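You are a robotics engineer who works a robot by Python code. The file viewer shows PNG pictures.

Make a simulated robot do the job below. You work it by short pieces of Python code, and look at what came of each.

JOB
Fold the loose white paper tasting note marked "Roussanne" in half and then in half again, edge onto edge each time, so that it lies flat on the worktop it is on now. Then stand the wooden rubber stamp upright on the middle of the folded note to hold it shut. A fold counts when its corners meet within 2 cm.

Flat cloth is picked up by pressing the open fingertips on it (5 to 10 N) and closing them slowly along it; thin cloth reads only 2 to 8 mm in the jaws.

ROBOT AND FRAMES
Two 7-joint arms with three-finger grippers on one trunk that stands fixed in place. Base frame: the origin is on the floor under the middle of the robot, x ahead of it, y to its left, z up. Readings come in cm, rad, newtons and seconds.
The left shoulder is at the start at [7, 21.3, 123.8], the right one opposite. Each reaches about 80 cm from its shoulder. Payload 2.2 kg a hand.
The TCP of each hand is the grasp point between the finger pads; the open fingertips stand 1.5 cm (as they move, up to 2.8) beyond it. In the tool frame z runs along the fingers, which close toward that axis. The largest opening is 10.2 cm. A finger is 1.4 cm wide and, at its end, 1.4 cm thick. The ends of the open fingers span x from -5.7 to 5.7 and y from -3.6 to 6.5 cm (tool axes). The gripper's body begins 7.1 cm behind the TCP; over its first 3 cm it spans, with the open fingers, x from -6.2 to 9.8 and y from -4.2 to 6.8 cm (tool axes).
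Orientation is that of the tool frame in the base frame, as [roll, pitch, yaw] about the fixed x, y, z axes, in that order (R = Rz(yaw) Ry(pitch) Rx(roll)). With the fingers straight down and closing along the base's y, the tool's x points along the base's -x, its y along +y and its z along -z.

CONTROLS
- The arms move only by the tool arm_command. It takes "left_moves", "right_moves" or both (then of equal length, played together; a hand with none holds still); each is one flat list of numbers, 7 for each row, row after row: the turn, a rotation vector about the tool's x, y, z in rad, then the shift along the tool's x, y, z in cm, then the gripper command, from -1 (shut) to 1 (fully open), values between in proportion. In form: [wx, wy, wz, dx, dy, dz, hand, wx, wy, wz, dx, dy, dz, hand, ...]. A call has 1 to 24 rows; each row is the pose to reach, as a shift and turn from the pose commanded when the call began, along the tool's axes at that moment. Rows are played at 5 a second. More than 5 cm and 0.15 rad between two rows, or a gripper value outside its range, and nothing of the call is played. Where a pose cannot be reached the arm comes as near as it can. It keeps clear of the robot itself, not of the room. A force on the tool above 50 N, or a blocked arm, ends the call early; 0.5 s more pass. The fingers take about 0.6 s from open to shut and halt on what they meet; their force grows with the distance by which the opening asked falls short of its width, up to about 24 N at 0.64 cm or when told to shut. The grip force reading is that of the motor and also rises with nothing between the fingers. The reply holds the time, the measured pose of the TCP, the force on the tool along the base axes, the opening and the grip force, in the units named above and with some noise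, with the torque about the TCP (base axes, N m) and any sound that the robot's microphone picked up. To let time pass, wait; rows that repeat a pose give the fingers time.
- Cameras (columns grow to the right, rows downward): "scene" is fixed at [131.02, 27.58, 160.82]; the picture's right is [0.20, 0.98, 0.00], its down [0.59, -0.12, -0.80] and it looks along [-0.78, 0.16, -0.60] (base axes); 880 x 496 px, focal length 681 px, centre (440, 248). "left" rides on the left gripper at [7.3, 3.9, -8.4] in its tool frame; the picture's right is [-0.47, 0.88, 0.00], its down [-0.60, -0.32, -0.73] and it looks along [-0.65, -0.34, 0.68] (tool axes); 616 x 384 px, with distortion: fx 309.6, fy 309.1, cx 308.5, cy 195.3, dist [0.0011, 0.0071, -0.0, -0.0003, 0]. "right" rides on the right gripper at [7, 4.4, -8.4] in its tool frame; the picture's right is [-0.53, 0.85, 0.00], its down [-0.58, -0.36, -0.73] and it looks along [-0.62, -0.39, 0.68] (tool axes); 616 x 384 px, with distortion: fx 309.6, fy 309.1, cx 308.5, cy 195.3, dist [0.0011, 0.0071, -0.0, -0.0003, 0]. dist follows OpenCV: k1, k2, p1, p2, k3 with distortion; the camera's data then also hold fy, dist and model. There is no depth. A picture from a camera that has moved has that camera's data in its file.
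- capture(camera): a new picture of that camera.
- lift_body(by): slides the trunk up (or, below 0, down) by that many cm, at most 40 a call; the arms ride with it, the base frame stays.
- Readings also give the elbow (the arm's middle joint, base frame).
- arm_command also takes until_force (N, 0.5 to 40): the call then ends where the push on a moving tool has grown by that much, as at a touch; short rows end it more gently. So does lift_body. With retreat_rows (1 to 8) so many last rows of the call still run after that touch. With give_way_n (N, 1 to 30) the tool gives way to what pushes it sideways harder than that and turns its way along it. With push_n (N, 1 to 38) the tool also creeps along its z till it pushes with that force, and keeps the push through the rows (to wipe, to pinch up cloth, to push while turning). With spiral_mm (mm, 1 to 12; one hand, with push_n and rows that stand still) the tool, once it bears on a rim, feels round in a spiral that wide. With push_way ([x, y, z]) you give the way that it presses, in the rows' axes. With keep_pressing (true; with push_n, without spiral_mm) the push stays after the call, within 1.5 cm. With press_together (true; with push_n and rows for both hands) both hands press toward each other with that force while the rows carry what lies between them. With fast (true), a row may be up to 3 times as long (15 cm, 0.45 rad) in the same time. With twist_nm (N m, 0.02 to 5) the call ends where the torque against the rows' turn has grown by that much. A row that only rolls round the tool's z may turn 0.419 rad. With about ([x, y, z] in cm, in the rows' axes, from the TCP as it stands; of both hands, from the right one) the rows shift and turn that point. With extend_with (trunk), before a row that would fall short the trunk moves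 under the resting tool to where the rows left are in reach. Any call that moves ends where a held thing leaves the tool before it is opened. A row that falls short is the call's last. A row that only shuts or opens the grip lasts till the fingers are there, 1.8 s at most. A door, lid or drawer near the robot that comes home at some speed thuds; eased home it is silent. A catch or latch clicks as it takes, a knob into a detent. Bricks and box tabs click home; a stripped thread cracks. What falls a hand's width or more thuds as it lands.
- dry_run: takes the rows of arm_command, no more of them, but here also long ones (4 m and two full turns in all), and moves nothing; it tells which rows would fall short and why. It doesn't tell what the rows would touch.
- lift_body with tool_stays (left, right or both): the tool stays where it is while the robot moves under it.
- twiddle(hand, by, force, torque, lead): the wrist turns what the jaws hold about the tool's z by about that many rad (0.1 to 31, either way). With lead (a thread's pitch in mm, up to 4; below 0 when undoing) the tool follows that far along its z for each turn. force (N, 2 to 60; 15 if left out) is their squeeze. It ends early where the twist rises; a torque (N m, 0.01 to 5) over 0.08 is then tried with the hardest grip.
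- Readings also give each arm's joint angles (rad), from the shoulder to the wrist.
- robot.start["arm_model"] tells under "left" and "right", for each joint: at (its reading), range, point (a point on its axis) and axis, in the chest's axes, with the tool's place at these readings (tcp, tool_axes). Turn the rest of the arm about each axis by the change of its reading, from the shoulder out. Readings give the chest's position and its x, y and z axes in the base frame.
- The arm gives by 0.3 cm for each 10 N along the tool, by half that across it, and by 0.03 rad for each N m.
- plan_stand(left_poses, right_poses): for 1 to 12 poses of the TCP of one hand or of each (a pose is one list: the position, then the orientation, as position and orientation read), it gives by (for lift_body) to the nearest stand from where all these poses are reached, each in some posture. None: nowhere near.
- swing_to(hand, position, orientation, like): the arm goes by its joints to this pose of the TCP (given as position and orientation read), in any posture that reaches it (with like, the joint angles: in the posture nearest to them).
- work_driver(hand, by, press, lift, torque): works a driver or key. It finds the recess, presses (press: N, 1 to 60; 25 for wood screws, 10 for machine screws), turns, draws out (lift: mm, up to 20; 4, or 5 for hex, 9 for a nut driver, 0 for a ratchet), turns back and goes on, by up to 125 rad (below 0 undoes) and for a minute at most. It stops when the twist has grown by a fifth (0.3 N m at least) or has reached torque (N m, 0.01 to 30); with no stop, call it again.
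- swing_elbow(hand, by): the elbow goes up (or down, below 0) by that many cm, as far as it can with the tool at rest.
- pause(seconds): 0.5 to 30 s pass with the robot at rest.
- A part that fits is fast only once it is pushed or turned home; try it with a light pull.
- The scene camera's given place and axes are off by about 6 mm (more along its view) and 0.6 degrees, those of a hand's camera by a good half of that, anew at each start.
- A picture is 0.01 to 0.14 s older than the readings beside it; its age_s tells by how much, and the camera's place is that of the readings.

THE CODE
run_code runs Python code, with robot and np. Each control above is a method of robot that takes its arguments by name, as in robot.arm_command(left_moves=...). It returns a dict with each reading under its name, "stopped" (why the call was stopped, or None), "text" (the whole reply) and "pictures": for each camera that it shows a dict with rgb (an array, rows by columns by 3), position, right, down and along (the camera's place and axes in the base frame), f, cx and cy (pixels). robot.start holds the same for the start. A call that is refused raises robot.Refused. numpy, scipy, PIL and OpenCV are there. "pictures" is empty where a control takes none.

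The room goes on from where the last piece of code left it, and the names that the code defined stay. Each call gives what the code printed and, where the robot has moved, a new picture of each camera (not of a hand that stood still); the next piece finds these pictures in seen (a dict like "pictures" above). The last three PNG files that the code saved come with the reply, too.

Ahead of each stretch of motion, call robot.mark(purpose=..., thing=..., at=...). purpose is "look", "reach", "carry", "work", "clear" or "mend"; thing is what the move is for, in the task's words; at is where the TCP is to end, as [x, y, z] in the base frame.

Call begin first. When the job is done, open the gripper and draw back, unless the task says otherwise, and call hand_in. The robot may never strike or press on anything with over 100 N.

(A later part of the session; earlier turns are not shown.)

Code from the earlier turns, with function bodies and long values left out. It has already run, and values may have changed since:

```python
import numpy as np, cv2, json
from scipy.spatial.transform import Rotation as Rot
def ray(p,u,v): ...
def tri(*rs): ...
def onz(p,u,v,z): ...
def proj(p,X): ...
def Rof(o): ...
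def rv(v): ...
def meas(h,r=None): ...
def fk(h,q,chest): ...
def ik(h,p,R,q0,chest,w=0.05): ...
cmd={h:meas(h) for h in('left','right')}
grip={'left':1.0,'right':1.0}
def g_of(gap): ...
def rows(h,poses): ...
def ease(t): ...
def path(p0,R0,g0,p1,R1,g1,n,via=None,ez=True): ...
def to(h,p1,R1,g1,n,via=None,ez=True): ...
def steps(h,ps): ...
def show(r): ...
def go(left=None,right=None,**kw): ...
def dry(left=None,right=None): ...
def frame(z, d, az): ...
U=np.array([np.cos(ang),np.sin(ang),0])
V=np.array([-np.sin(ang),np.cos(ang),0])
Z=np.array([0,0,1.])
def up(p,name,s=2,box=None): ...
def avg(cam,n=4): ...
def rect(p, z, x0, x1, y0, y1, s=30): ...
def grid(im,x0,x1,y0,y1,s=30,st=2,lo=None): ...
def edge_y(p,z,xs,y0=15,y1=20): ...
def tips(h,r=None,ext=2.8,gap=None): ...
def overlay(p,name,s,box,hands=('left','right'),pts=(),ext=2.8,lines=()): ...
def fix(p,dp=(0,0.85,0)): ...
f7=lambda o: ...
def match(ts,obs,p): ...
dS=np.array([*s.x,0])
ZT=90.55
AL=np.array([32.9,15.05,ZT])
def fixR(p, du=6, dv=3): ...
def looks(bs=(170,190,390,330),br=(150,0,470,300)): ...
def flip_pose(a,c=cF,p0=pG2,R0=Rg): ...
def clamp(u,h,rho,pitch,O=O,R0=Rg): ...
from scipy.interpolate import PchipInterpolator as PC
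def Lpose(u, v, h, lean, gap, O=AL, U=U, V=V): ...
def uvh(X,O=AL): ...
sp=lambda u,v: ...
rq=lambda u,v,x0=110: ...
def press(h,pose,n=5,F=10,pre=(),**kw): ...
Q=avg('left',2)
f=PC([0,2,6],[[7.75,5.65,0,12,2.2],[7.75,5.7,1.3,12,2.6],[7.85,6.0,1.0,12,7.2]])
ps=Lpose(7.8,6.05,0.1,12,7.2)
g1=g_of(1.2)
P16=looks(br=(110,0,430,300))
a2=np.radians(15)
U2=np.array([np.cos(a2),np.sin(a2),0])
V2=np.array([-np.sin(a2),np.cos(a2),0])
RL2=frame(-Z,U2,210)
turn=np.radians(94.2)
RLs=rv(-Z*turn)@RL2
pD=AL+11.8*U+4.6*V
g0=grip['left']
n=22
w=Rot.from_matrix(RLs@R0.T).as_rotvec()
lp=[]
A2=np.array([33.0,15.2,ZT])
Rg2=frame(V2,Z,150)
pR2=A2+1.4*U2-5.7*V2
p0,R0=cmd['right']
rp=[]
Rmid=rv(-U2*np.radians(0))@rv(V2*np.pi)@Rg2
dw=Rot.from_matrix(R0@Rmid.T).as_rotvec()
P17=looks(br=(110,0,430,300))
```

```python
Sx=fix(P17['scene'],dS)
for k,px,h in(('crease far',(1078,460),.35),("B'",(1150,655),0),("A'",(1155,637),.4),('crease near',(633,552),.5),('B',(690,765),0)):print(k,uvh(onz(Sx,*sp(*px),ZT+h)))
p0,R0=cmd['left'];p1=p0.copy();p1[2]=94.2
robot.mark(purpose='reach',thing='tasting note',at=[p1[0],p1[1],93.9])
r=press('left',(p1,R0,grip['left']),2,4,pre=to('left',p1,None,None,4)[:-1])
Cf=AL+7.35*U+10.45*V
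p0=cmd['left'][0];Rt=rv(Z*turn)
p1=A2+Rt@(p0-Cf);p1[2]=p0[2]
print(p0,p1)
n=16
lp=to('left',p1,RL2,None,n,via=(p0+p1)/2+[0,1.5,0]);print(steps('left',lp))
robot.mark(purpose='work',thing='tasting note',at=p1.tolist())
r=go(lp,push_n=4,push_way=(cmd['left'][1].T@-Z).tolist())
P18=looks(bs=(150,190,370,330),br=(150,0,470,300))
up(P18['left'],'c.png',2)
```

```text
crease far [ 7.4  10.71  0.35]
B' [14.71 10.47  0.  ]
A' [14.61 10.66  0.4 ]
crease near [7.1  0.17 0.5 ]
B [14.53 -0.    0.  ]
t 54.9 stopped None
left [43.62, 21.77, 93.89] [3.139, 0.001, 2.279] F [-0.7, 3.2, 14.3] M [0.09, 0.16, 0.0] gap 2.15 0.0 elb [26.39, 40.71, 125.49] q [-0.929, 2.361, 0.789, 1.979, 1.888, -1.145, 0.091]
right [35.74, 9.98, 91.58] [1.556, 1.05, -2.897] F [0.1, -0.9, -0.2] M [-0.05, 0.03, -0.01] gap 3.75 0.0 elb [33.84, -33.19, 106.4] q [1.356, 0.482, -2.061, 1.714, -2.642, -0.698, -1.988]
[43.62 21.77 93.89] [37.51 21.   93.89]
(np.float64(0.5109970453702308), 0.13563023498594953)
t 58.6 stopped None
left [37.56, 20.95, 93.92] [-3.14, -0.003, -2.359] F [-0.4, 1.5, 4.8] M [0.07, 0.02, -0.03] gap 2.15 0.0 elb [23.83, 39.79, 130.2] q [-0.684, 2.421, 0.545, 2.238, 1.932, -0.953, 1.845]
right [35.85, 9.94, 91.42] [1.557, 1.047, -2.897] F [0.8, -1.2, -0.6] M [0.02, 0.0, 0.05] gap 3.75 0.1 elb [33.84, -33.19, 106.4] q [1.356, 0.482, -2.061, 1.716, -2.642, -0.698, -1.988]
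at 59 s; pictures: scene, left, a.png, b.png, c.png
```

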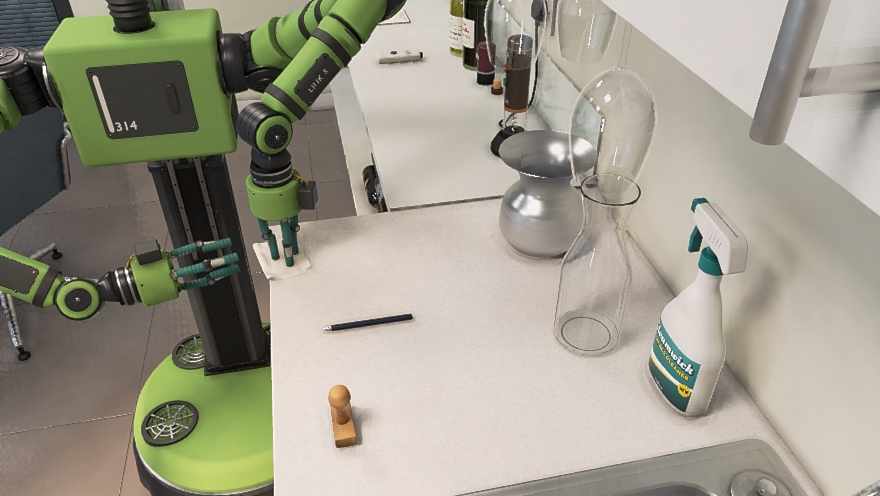

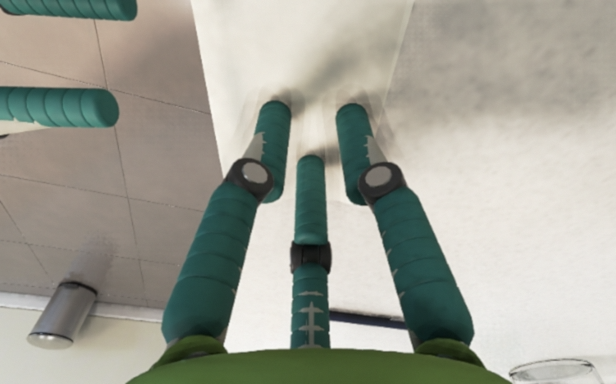

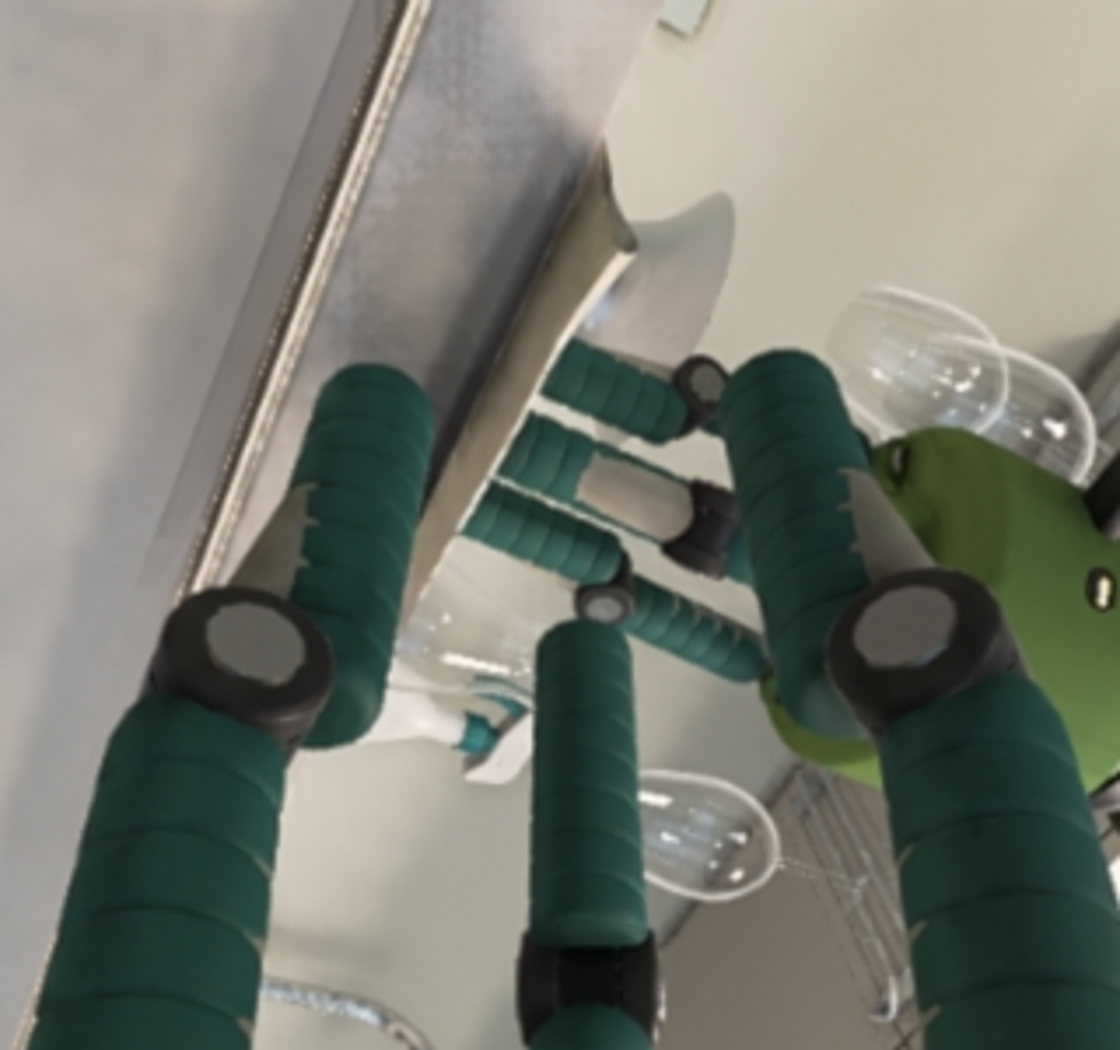

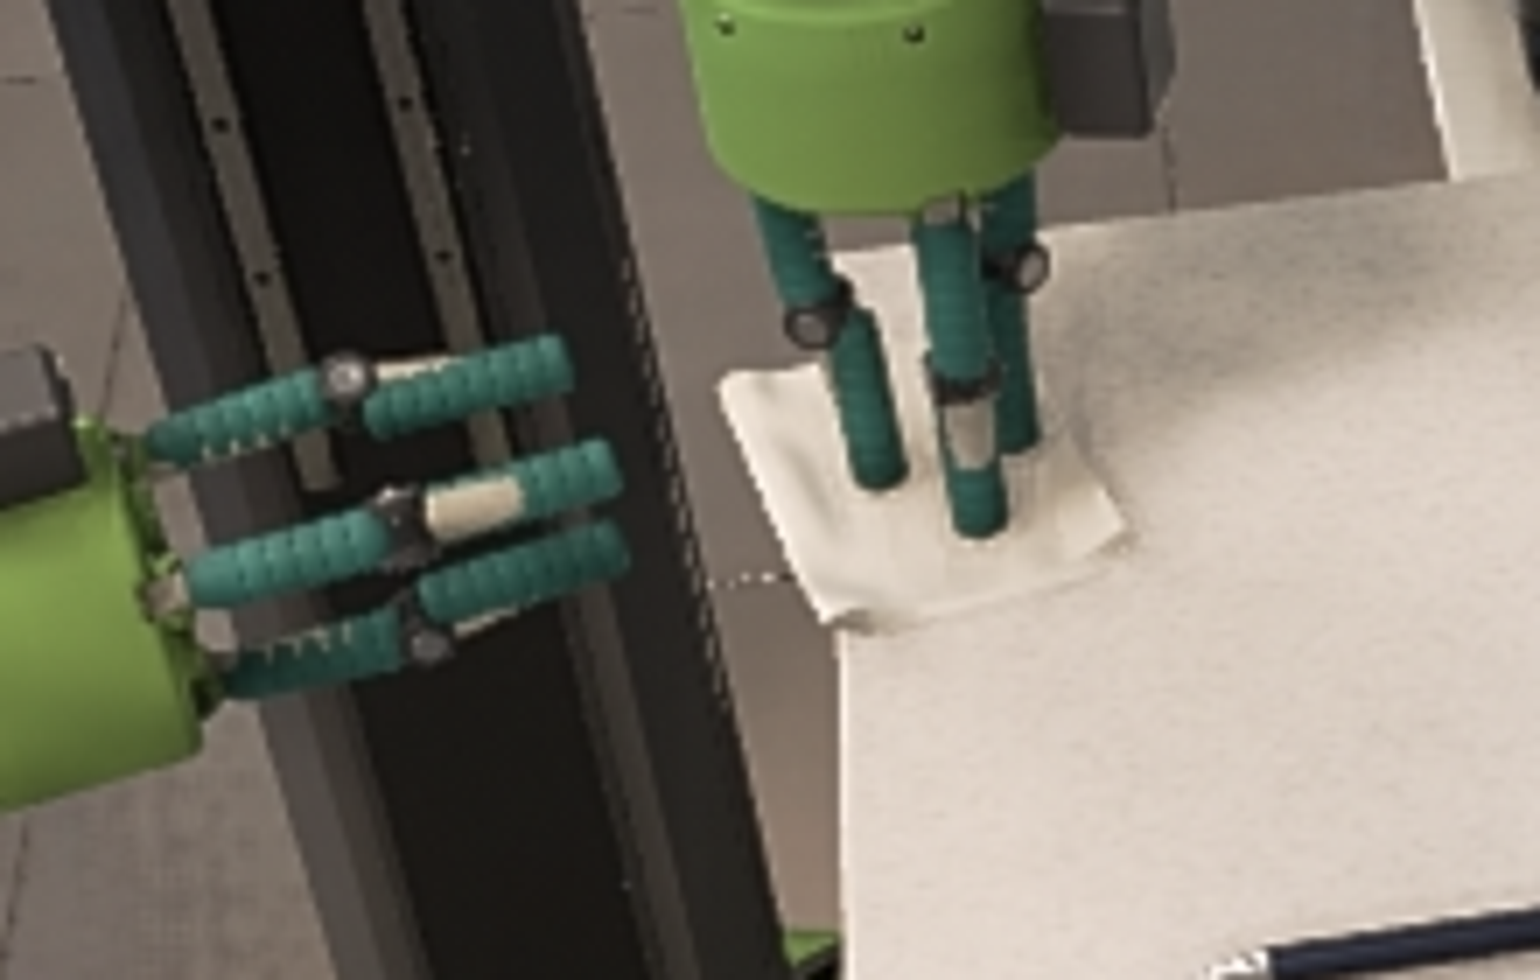

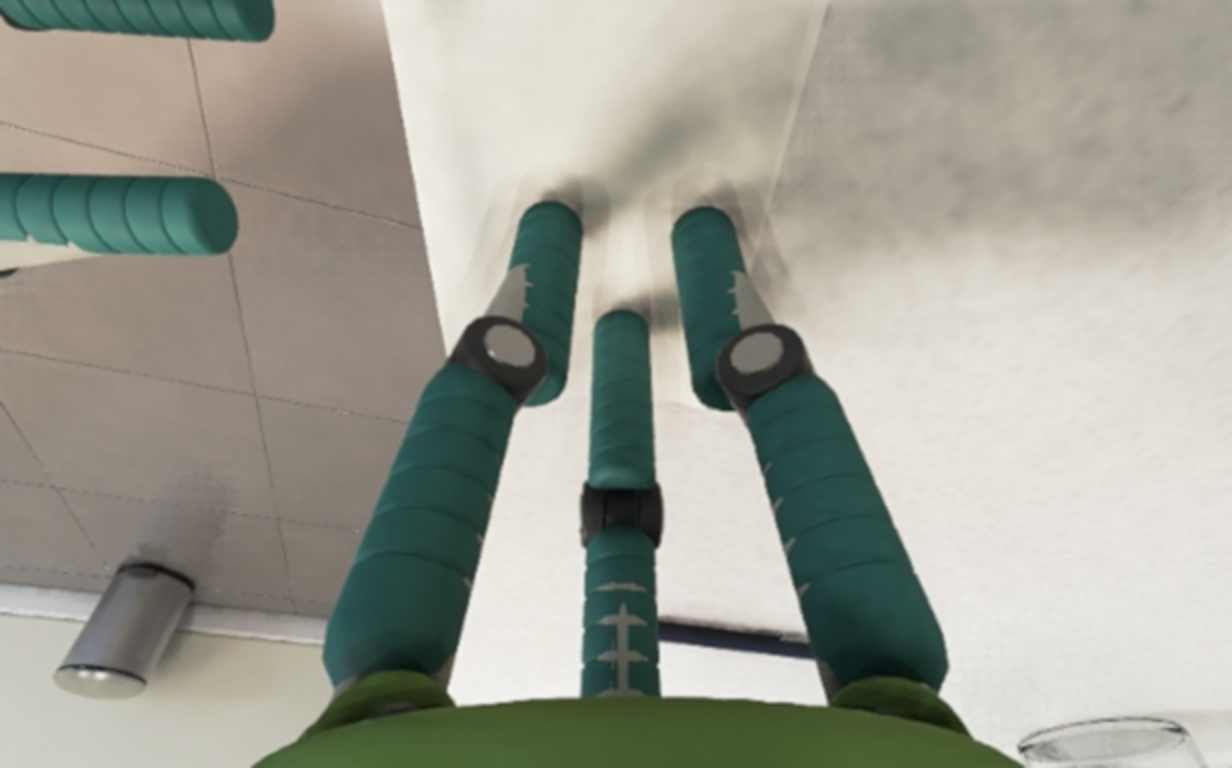

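```python
def uvh2(X,O=A2):return np.array([(X-O)@U2,(X-O)@V2,X[2]-ZT])
Sx=fix(P18['scene'],dS);Rx=fixR(P18['right'])
sp2=lambda u,v:(150+u/7-.5,190+v/7-.5)
X,e=tri(ray(Sx,*sp2(720,385)),ray(Rx,*rq(634,247,150)));print('A2',X,uvh2(X),e)
o,d=ray(Rx,*rq(634,247,150));X=o+d*(15.45-o[1])/d[1];print('A2 right',X,uvh2(X))
o,d=ray(Rx,*rq(603,145,150));X=o+d*(18.5-o[1])/d[1];print('edge crossing right',X,uvh2(X))
for k,px,h in(('A2',(720,385),.5),('B2 crease',(825,620),.4),('B2 far top',(1126,525),.6),('B2 far',(1120,550),0),('B2 mid',(900,628),0)):print(k,uvh2(onz(Sx,*sp2(*px),ZT+h)))
for px in((381,0),(420,220),(443,340),(830,0),(765,215)):print(uvh2(onz(P18['left'],px[0]/2,px[1]/2,ZT+0.25)))
print([uvh2(t) for t in tips('left',gap=2.4)])
```

```text
A2 [32.61 15.16 91.16] [-0.38  0.06  0.61] [np.float64(0.27644613849979066), np.float64(0.27644613849981425)]
A2 right [32.49 15.45 91.48] [-0.42  0.37  0.93]
edge crossing right [31.71 18.5  91.13] [-0.39  3.52  0.58]
A2 [-0.06  0.05  0.5 ]
B2 crease [ 9.82 -0.02  0.4 ]
B2 far top [9.78 7.2  0.6 ]
B2 far [9.87 6.95 0.  ]
B2 mid [10.37  1.52  0.  ]
[0.77 0.18 0.25]
[4.85 0.02 0.25]
[ 8.29 -0.07  0.25]
[0.48 7.53 0.25]
[4.44 7.3  0.25]
[array([4.94, 6.01, 0.57]), array([7.79, 4.36, 0.57]), array([4.93, 2.72, 0.58])]
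at 59 s; pictures: none, as the robot has not moved
```

```python
A2L=A2-0.3*U2+0.05*V2
A2R=np.array([32.5,15.45,91.13])
pH,_,gH=Lpose(9.55,5.25,0.45,0,1.7,O=A2L,U=U2,V=V2)
p0=cmd['left'][0];g0=grip['left'];n=9;lp=[]
for i in range(1,n+1):
    t=i/n;s=ease(np.clip((t-0.12)/0.8,0,1))
    p=p0+(pH-p0)*s;p[2]=p0[2]+(pH[2]-p0[2])*t+(1.5*np.sin(np.pi*t)**0.7 if i<n else 0)
    lp.append((p,RL2,g0+(gH-g0)*s))
pG=A2R+1.4*U2+(1.9-2.8)*V2+0.75*Z
rp=to('right',pG,Rg2,None,n,via=pG-3*V2)
print(pH,pG,steps('left',lp),steps('right',rp))
robot.mark(purpose='reach',thing='tasting note',at=pG.tolist())
r=go(lp,rp)
P19=looks(bs=(150,190,370,330),br=(150,0,470,300))
up(P19['left'],'c.png',2)
```

```text
[41.31 22.91 94.3 ] [34.09 14.94 91.88] (np.float64(0.8753665659683587), 5.527438307755023e-16) (np.float64(0.7664676235151966), 0.0)
t 60.9 stopped None
left [41.2, 22.9, 94.12] [-3.141, -0.006, -2.357] F [-0.6, 0.4, 0.1] M [0.01, 0.02, -0.02] gap 1.56 0.0 elb [24.67, 41.27, 128.48] q [-0.761, 2.374, 0.6, 2.08, 1.953, -1.044, 1.71]
right [34.24, 14.95, 91.69] [1.557, 1.047, -2.899] F [0.0, -0.3, 0.3] M [-0.03, 0.02, 0.0] gap 3.75 0.0 elb [35.09, -29.72, 105.42] q [1.323, 0.365, -2.019, 1.714, -2.559, -0.585, -2.056]
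at 61 s; pictures: scene, right, left, a.png, b.png, c.png
```

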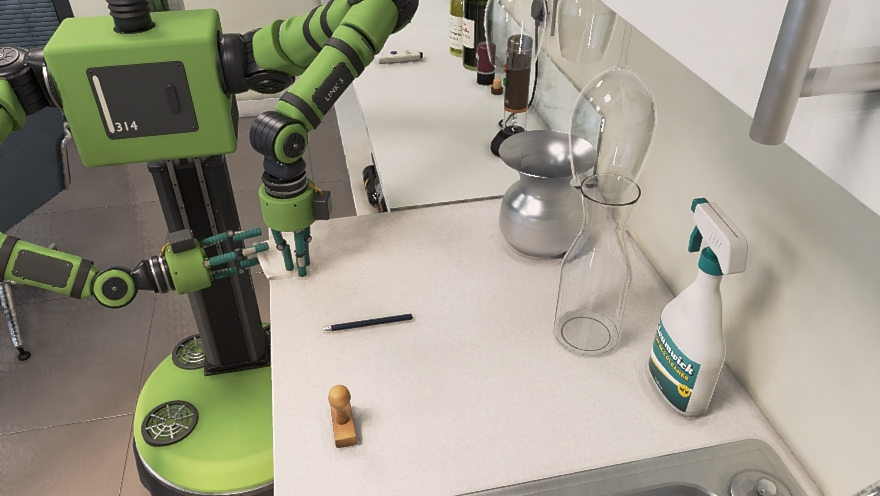

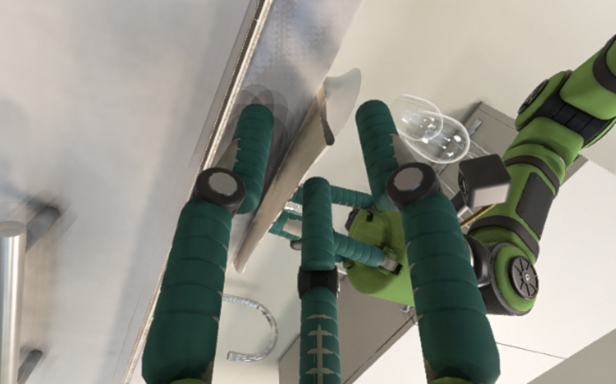

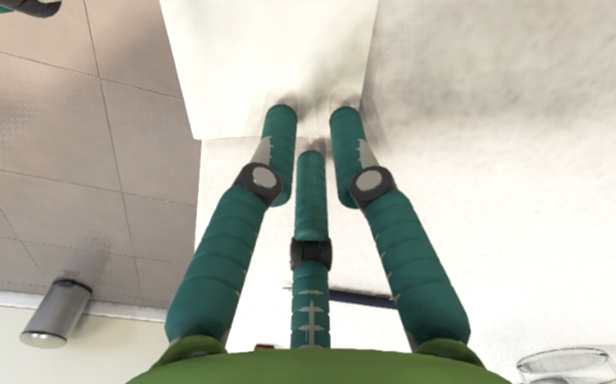

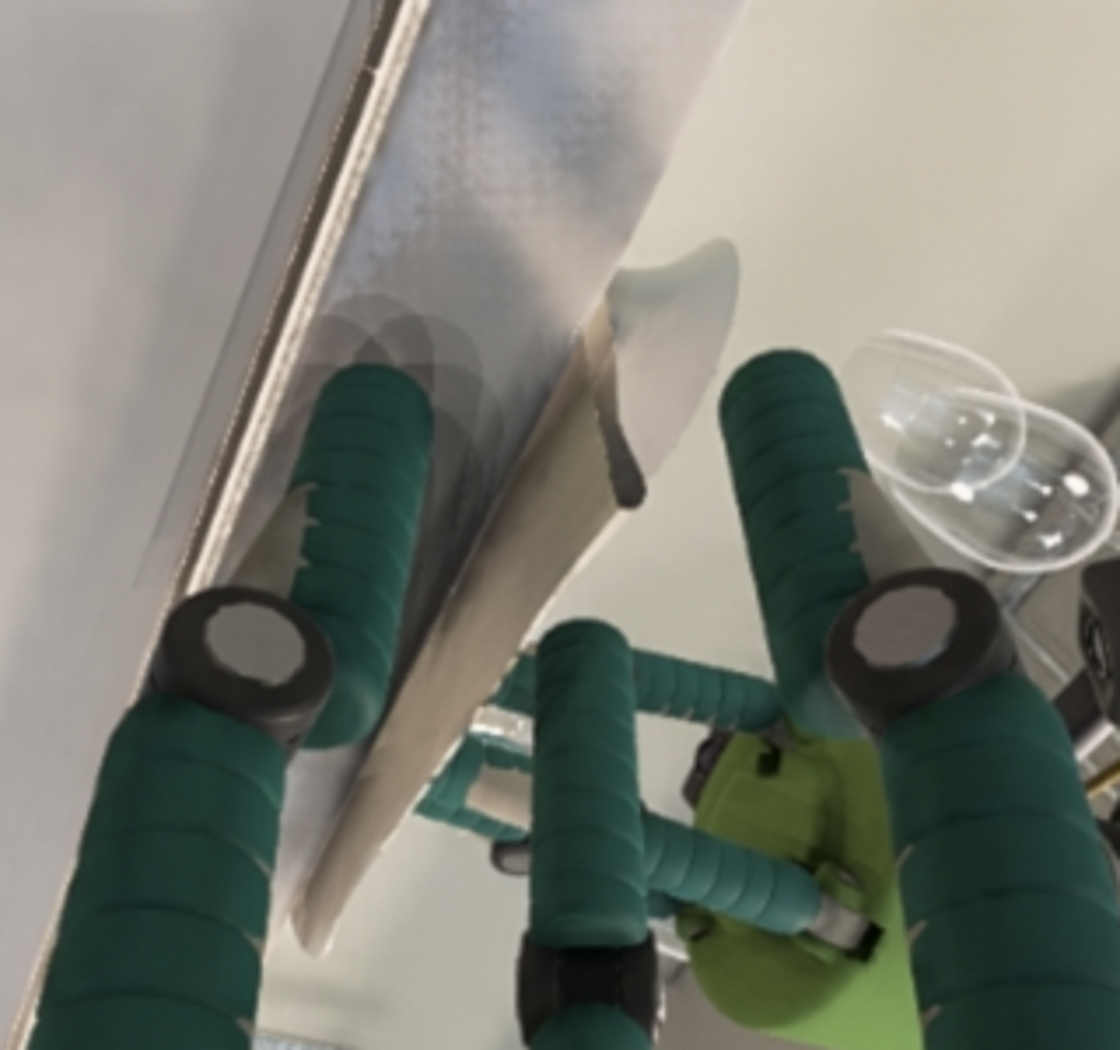

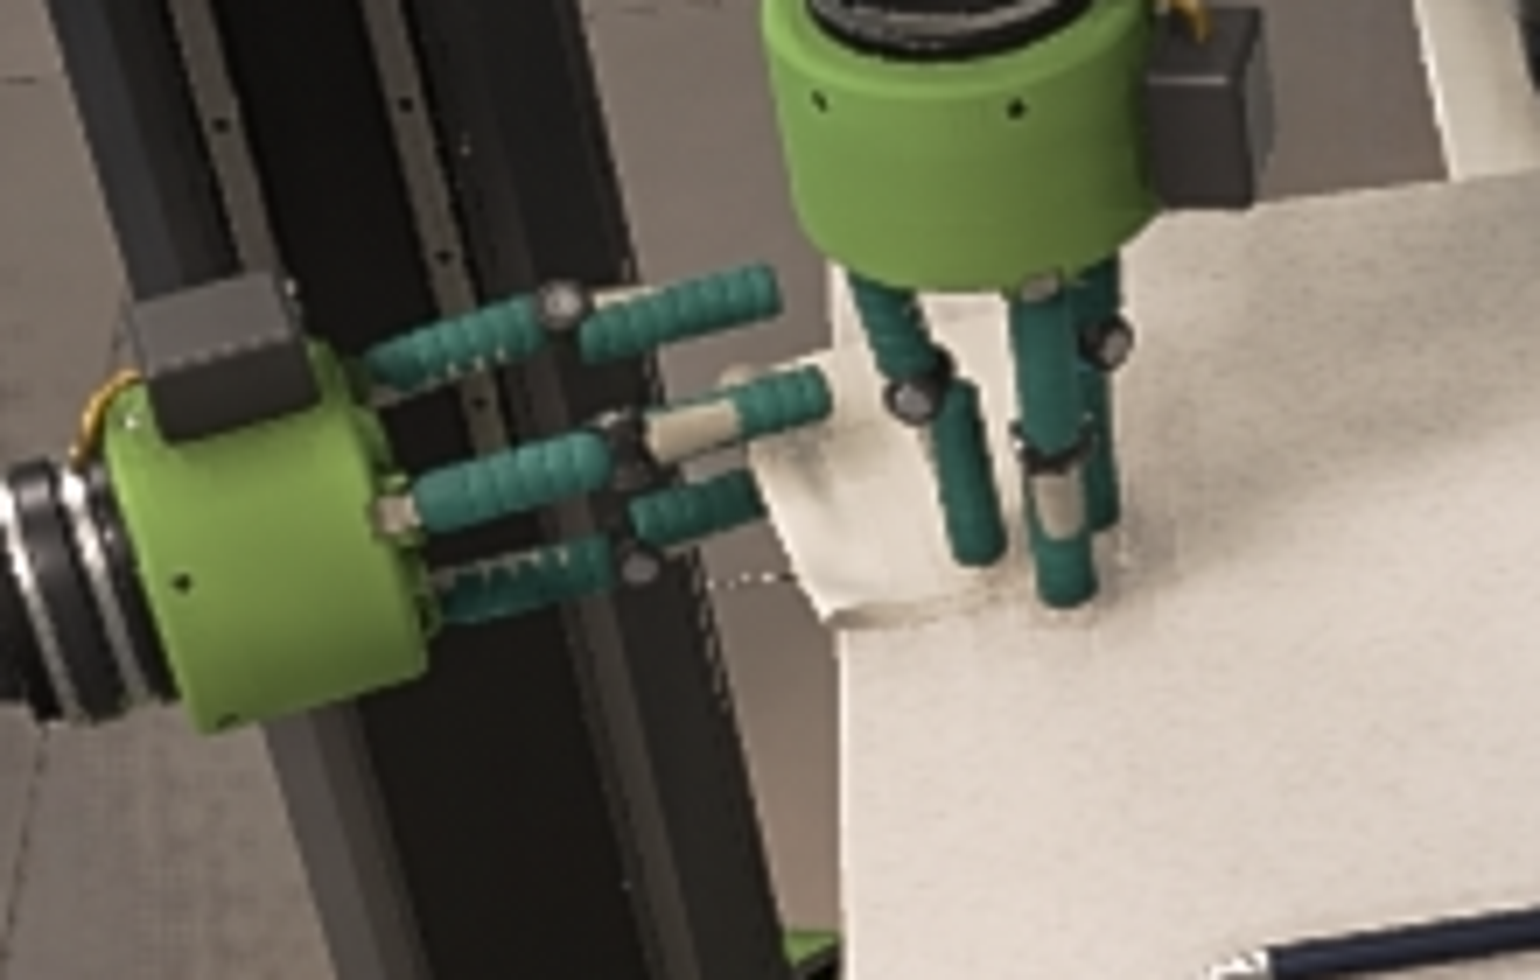

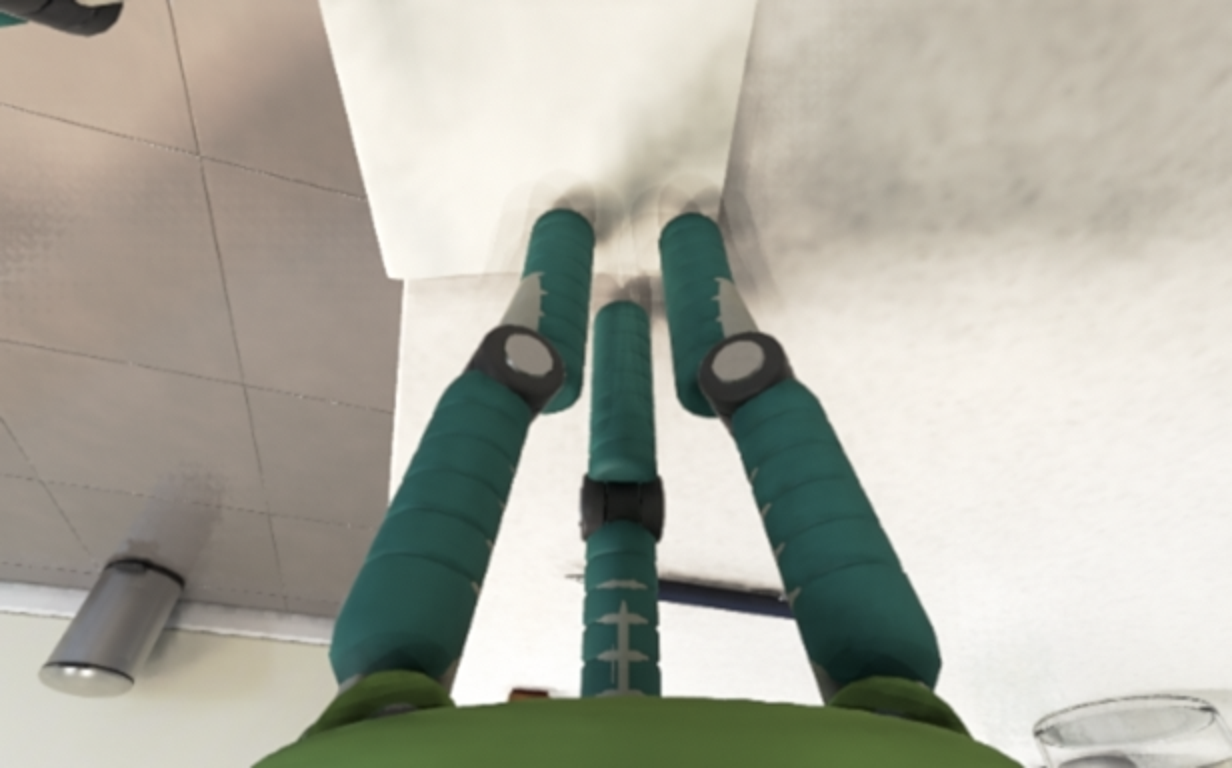

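```python
X,e=tri(ray(fixR(P18['right']),*rq(630,252,150)),ray(fixR(P19['right']),*rq(634,505,150)));p,R=meas('right')
print('corner',X,e,'rel TCP',(X-p)@U2,(X-p)@V2,(X-p)[2])
for px,h in(((388,278),.3),((510,274),0),((640,277),0),((757,0),.5),((722,210),.3)):print(uvh2(onz(P19['left'],px[0]/2,px[1]/2,ZT+h),A2L))
print([uvh2(t,A2L) for t in tips('left',gap=1.7)])
p=cmd['left'][0].copy()
robot.mark(purpose='work',thing='tasting note',at=[p[0],p[1],93.8])
r=go([(p,RL2,grip['left'])]*4,push_n=5,keep_pressing=True)
pG2=pG+0.55*V2+0.25*Z
robot.mark(purpose='reach',thing='tasting note',at=pG2.tolist())
rp=to('right',pG2,Rg2,-1,7,ez=False)
r=go(right=rp+[rp[-1]])
P20=looks(bs=(150,190,370,330),br=(150,0,470,300))
up(P20['left'],'c.png',2)
```

```text
corner [32.48 15.01 91.42] [np.float64(0.09260807569663017), np.float64(0.09260807569660405)] rel TCP -1.6824932146840272 0.5152688955487765 -0.2669971340220769
[10.99 -0.13  0.3 ]
[10.98  2.68  0.  ]
[10.94  5.78  0.  ]
[4.96 7.3  0.5 ]
[8.91 7.39 0.3 ]
[array([9.43, 6.6 , 0.77]), array([11.75,  5.25,  0.76]), array([9.42, 3.91, 0.78])]
t 61.9 stopped None
left [41.18, 22.86, 93.74] [-3.139, -0.004, -2.357] F [0.8, 0.9, 5.2] M [0.08, 0.06, -0.04] gap 1.56 0.0 elb [24.79, 41.0, 128.52] q [-0.768, 2.375, 0.597, 2.08, 1.944, -1.035, 1.714]
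right [34.18, 14.98, 91.7] [1.556, 1.05, -2.898] F [0.7, 0.5, -1.1] M [-0.02, -0.01, 0.0] gap 3.75 0.1 elb [35.09, -29.72, 105.42] q [1.323, 0.365, -2.019, 1.716, -2.559, -0.585, -2.056]
t 64.3 stopped None
left [41.17, 22.83, 93.74] [-3.141, -0.004, -2.359] F [0.0, 0.8, 4.3] M [0.06, 0.07, -0.08] gap 1.56 0.2 elb [24.79, 41.0, 128.52] q [-0.768, 2.375, 0.597, 2.08, 1.946, -1.035, 1.712]
right [34.11, 15.24, 91.98] [1.558, 1.051, -2.896] F [-0.4, -1.8, 0.3] M [-0.02, 0.0, 0.05] gap 0.27 24.4 elb [35.22, -29.52, 105.21] q [1.323, 0.356, -2.011, 1.717, -2.555, -0.571, -2.058]
at 64 s; pictures: scene, right, a.png, b.png, c.png
```

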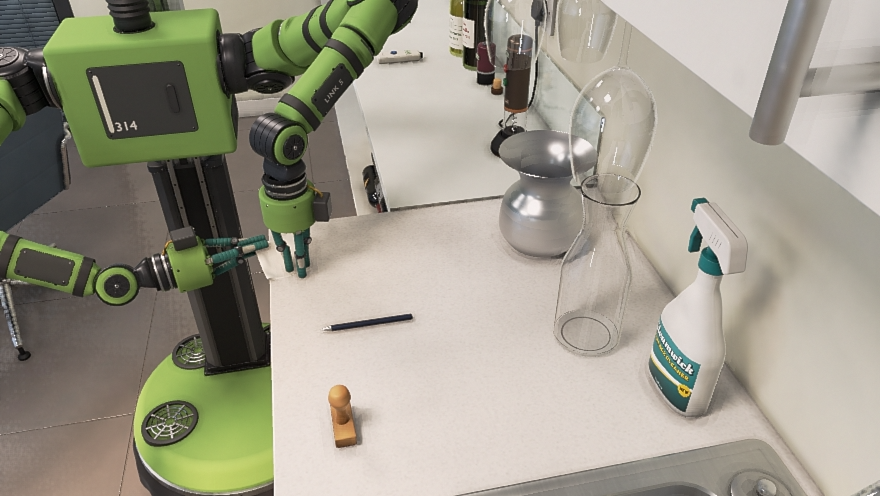

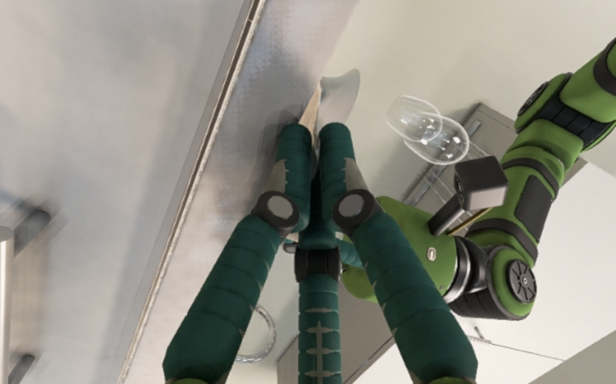

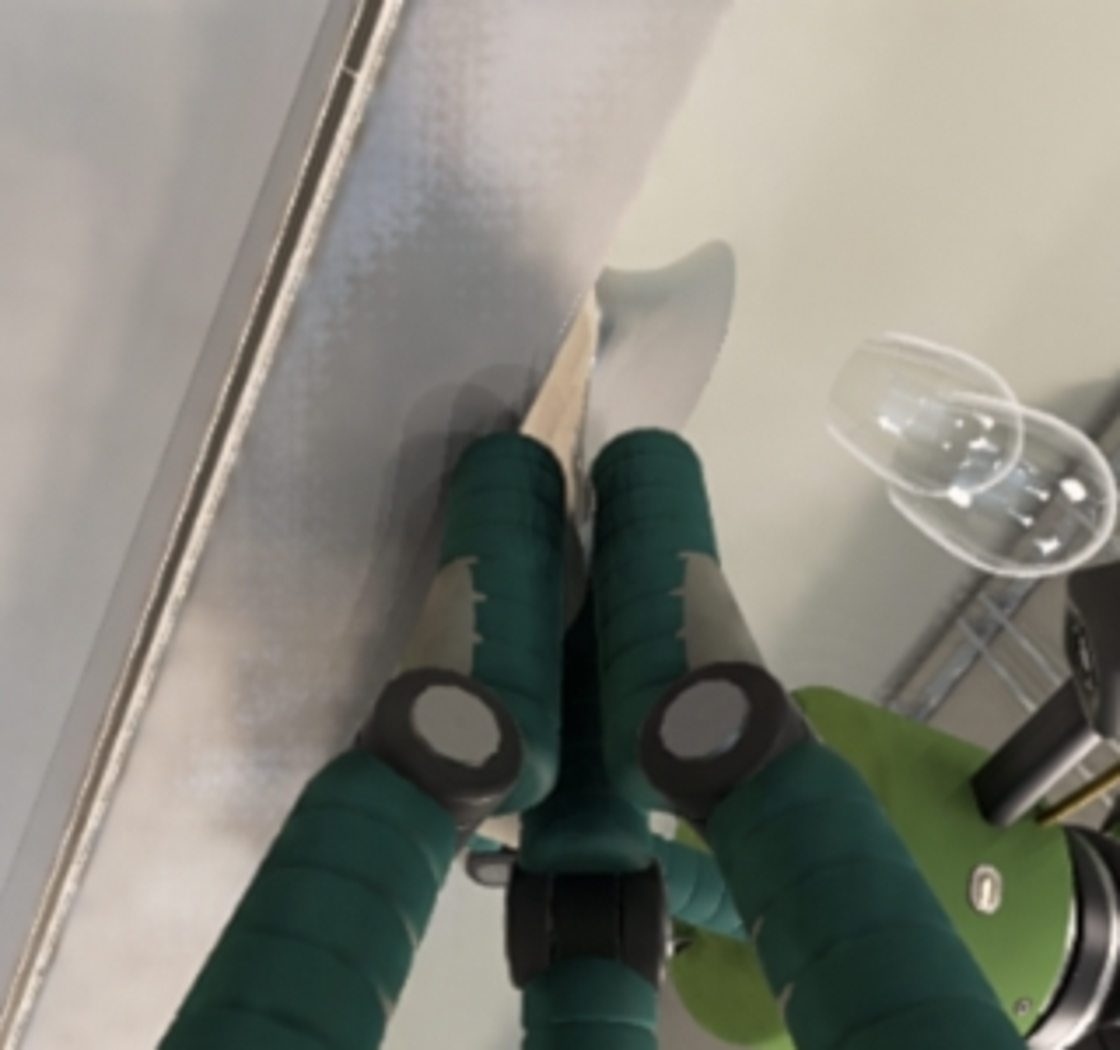

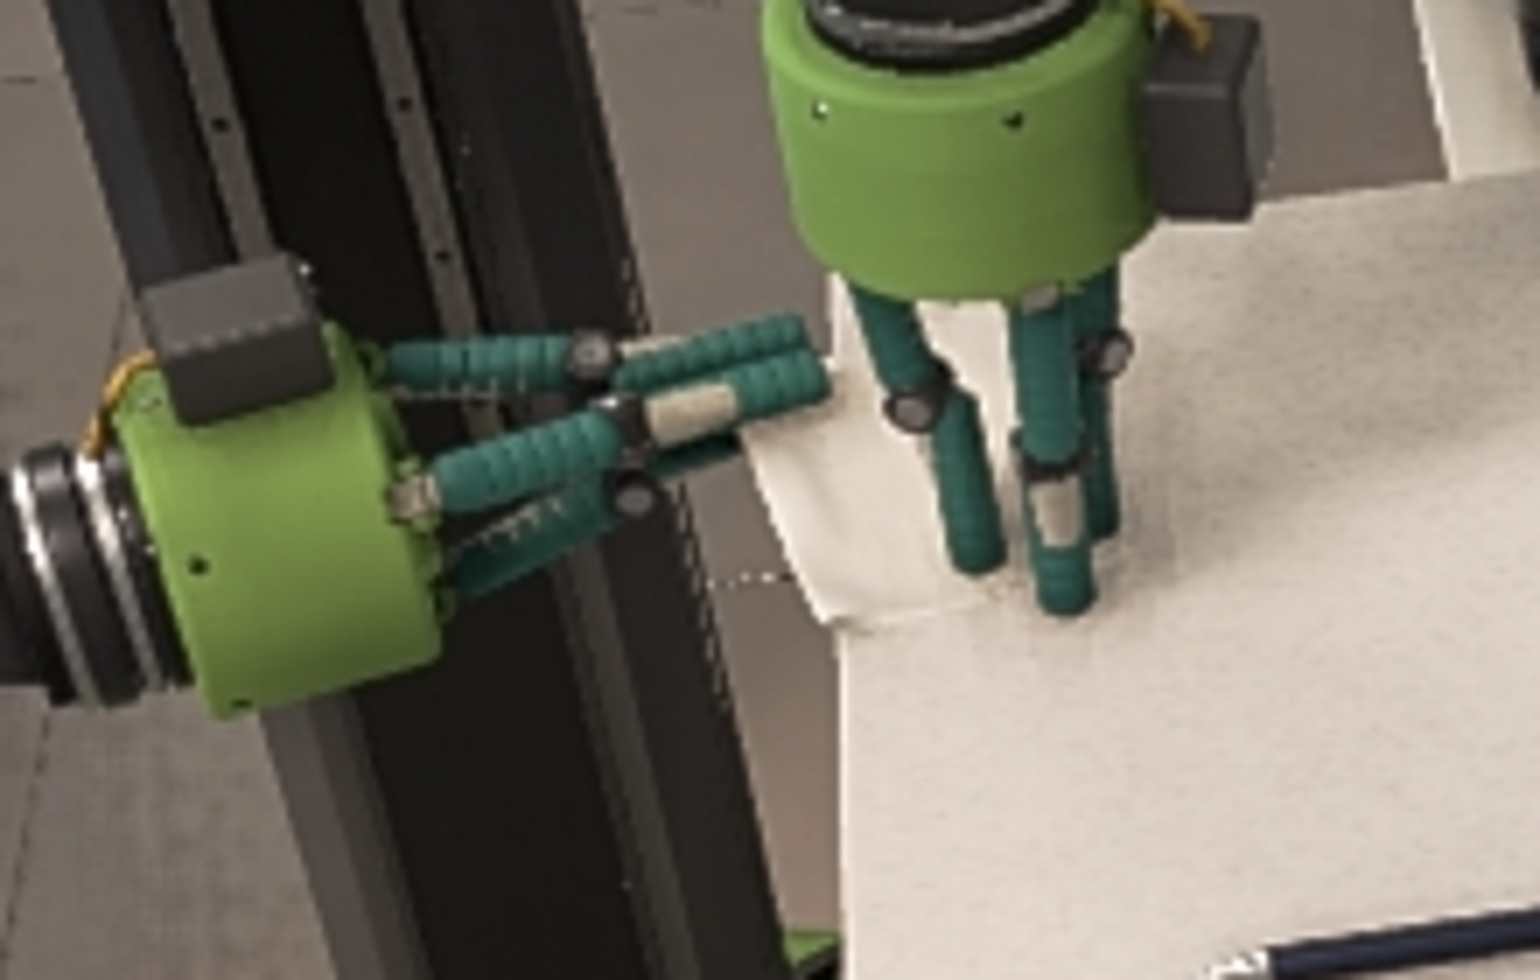

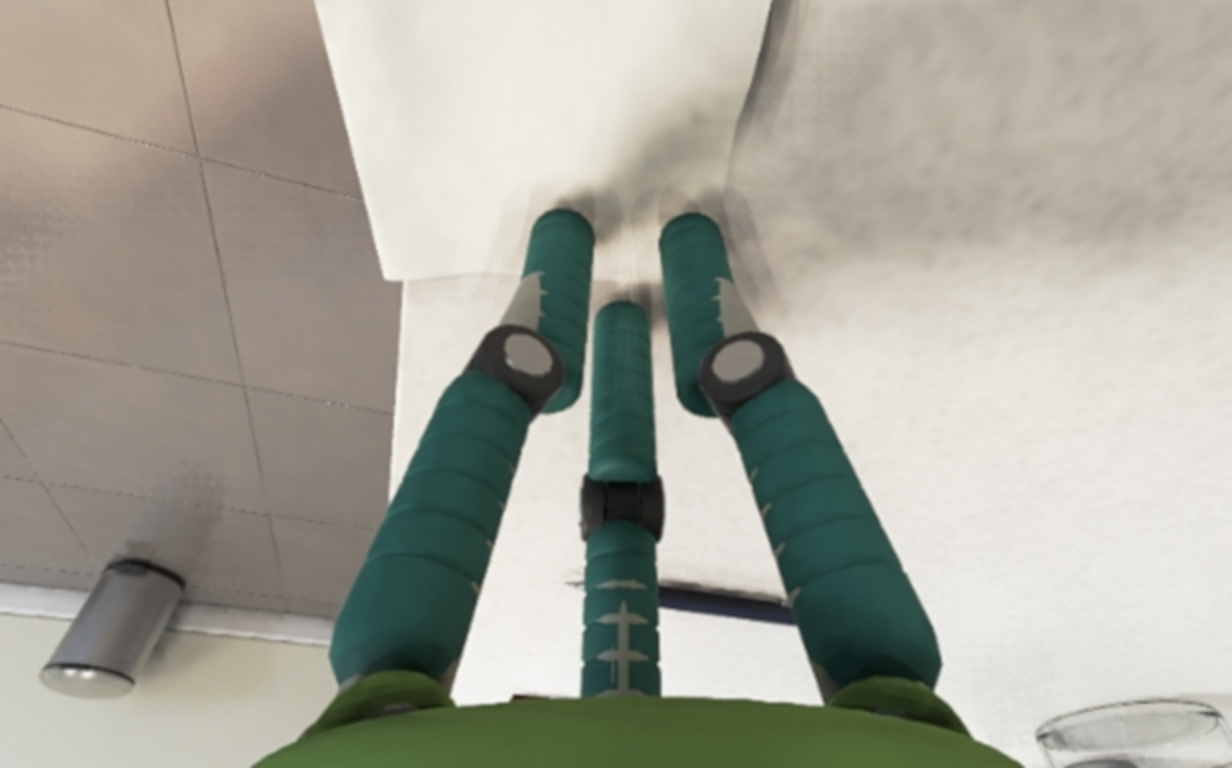

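```python
pm=meas('right')[0]
O2=pG2-0.2*V2-1.6*U2;O2[2]=91.13
def clamp2(u,h,rho,pitch,v=0):
    R=rv(-U2*np.radians(pitch))@rv(V2*np.radians(rho))@Rg2
    g=O2+u*U2+h*Z+(1.5+v)*V2
    return g-1.5*R[:,2],R
h0=pG2[2]-91.13;print(h0,O2)
def arc2(a):
    a_=np.radians(a);return (5.2-3.6*np.cos(a_),h0+3.6*np.sin(a_),a,0)
rp=[(*clamp2(*arc2(a)),-1) for a in np.linspace(0,84,12)[1:]]
print(steps('right',rp))
robot.mark(purpose='work',thing='tasting note',at=rp[-1][0].tolist())
r=go(right=rp)
P21=looks(bs=(150,190,370,330),br=(150,0,470,300))
up(P21['left'],'c.png',2)
```

```text
1.0 [32.45 14.87 91.13]
(np.float64(0.5194940399645014), 0.1332796883341128)
t 67.1 stopped None
left [40.99, 22.83, 93.78] [3.14, -0.008, -2.359] F [-1.3, -0.4, 5.1] M [0.01, 0.08, 0.0] gap 1.56 0.1 elb [25.06, 41.02, 128.01] q [-0.763, 2.375, 0.6, 2.08, 1.953, -1.042, 1.71]
right [37.12, 16.0, 95.71] [1.563, -0.418, -2.881] F [-0.1, -1.0, 0.6] M [-0.01, -0.03, 0.03] gap 0.25 23.3 elb [37.11, -25.3, 113.44] q [1.63, 0.208, -2.276, 1.667, -2.142, -0.787, -0.726]
at 67 s; pictures: scene, right, a.png, b.png, c.png
```

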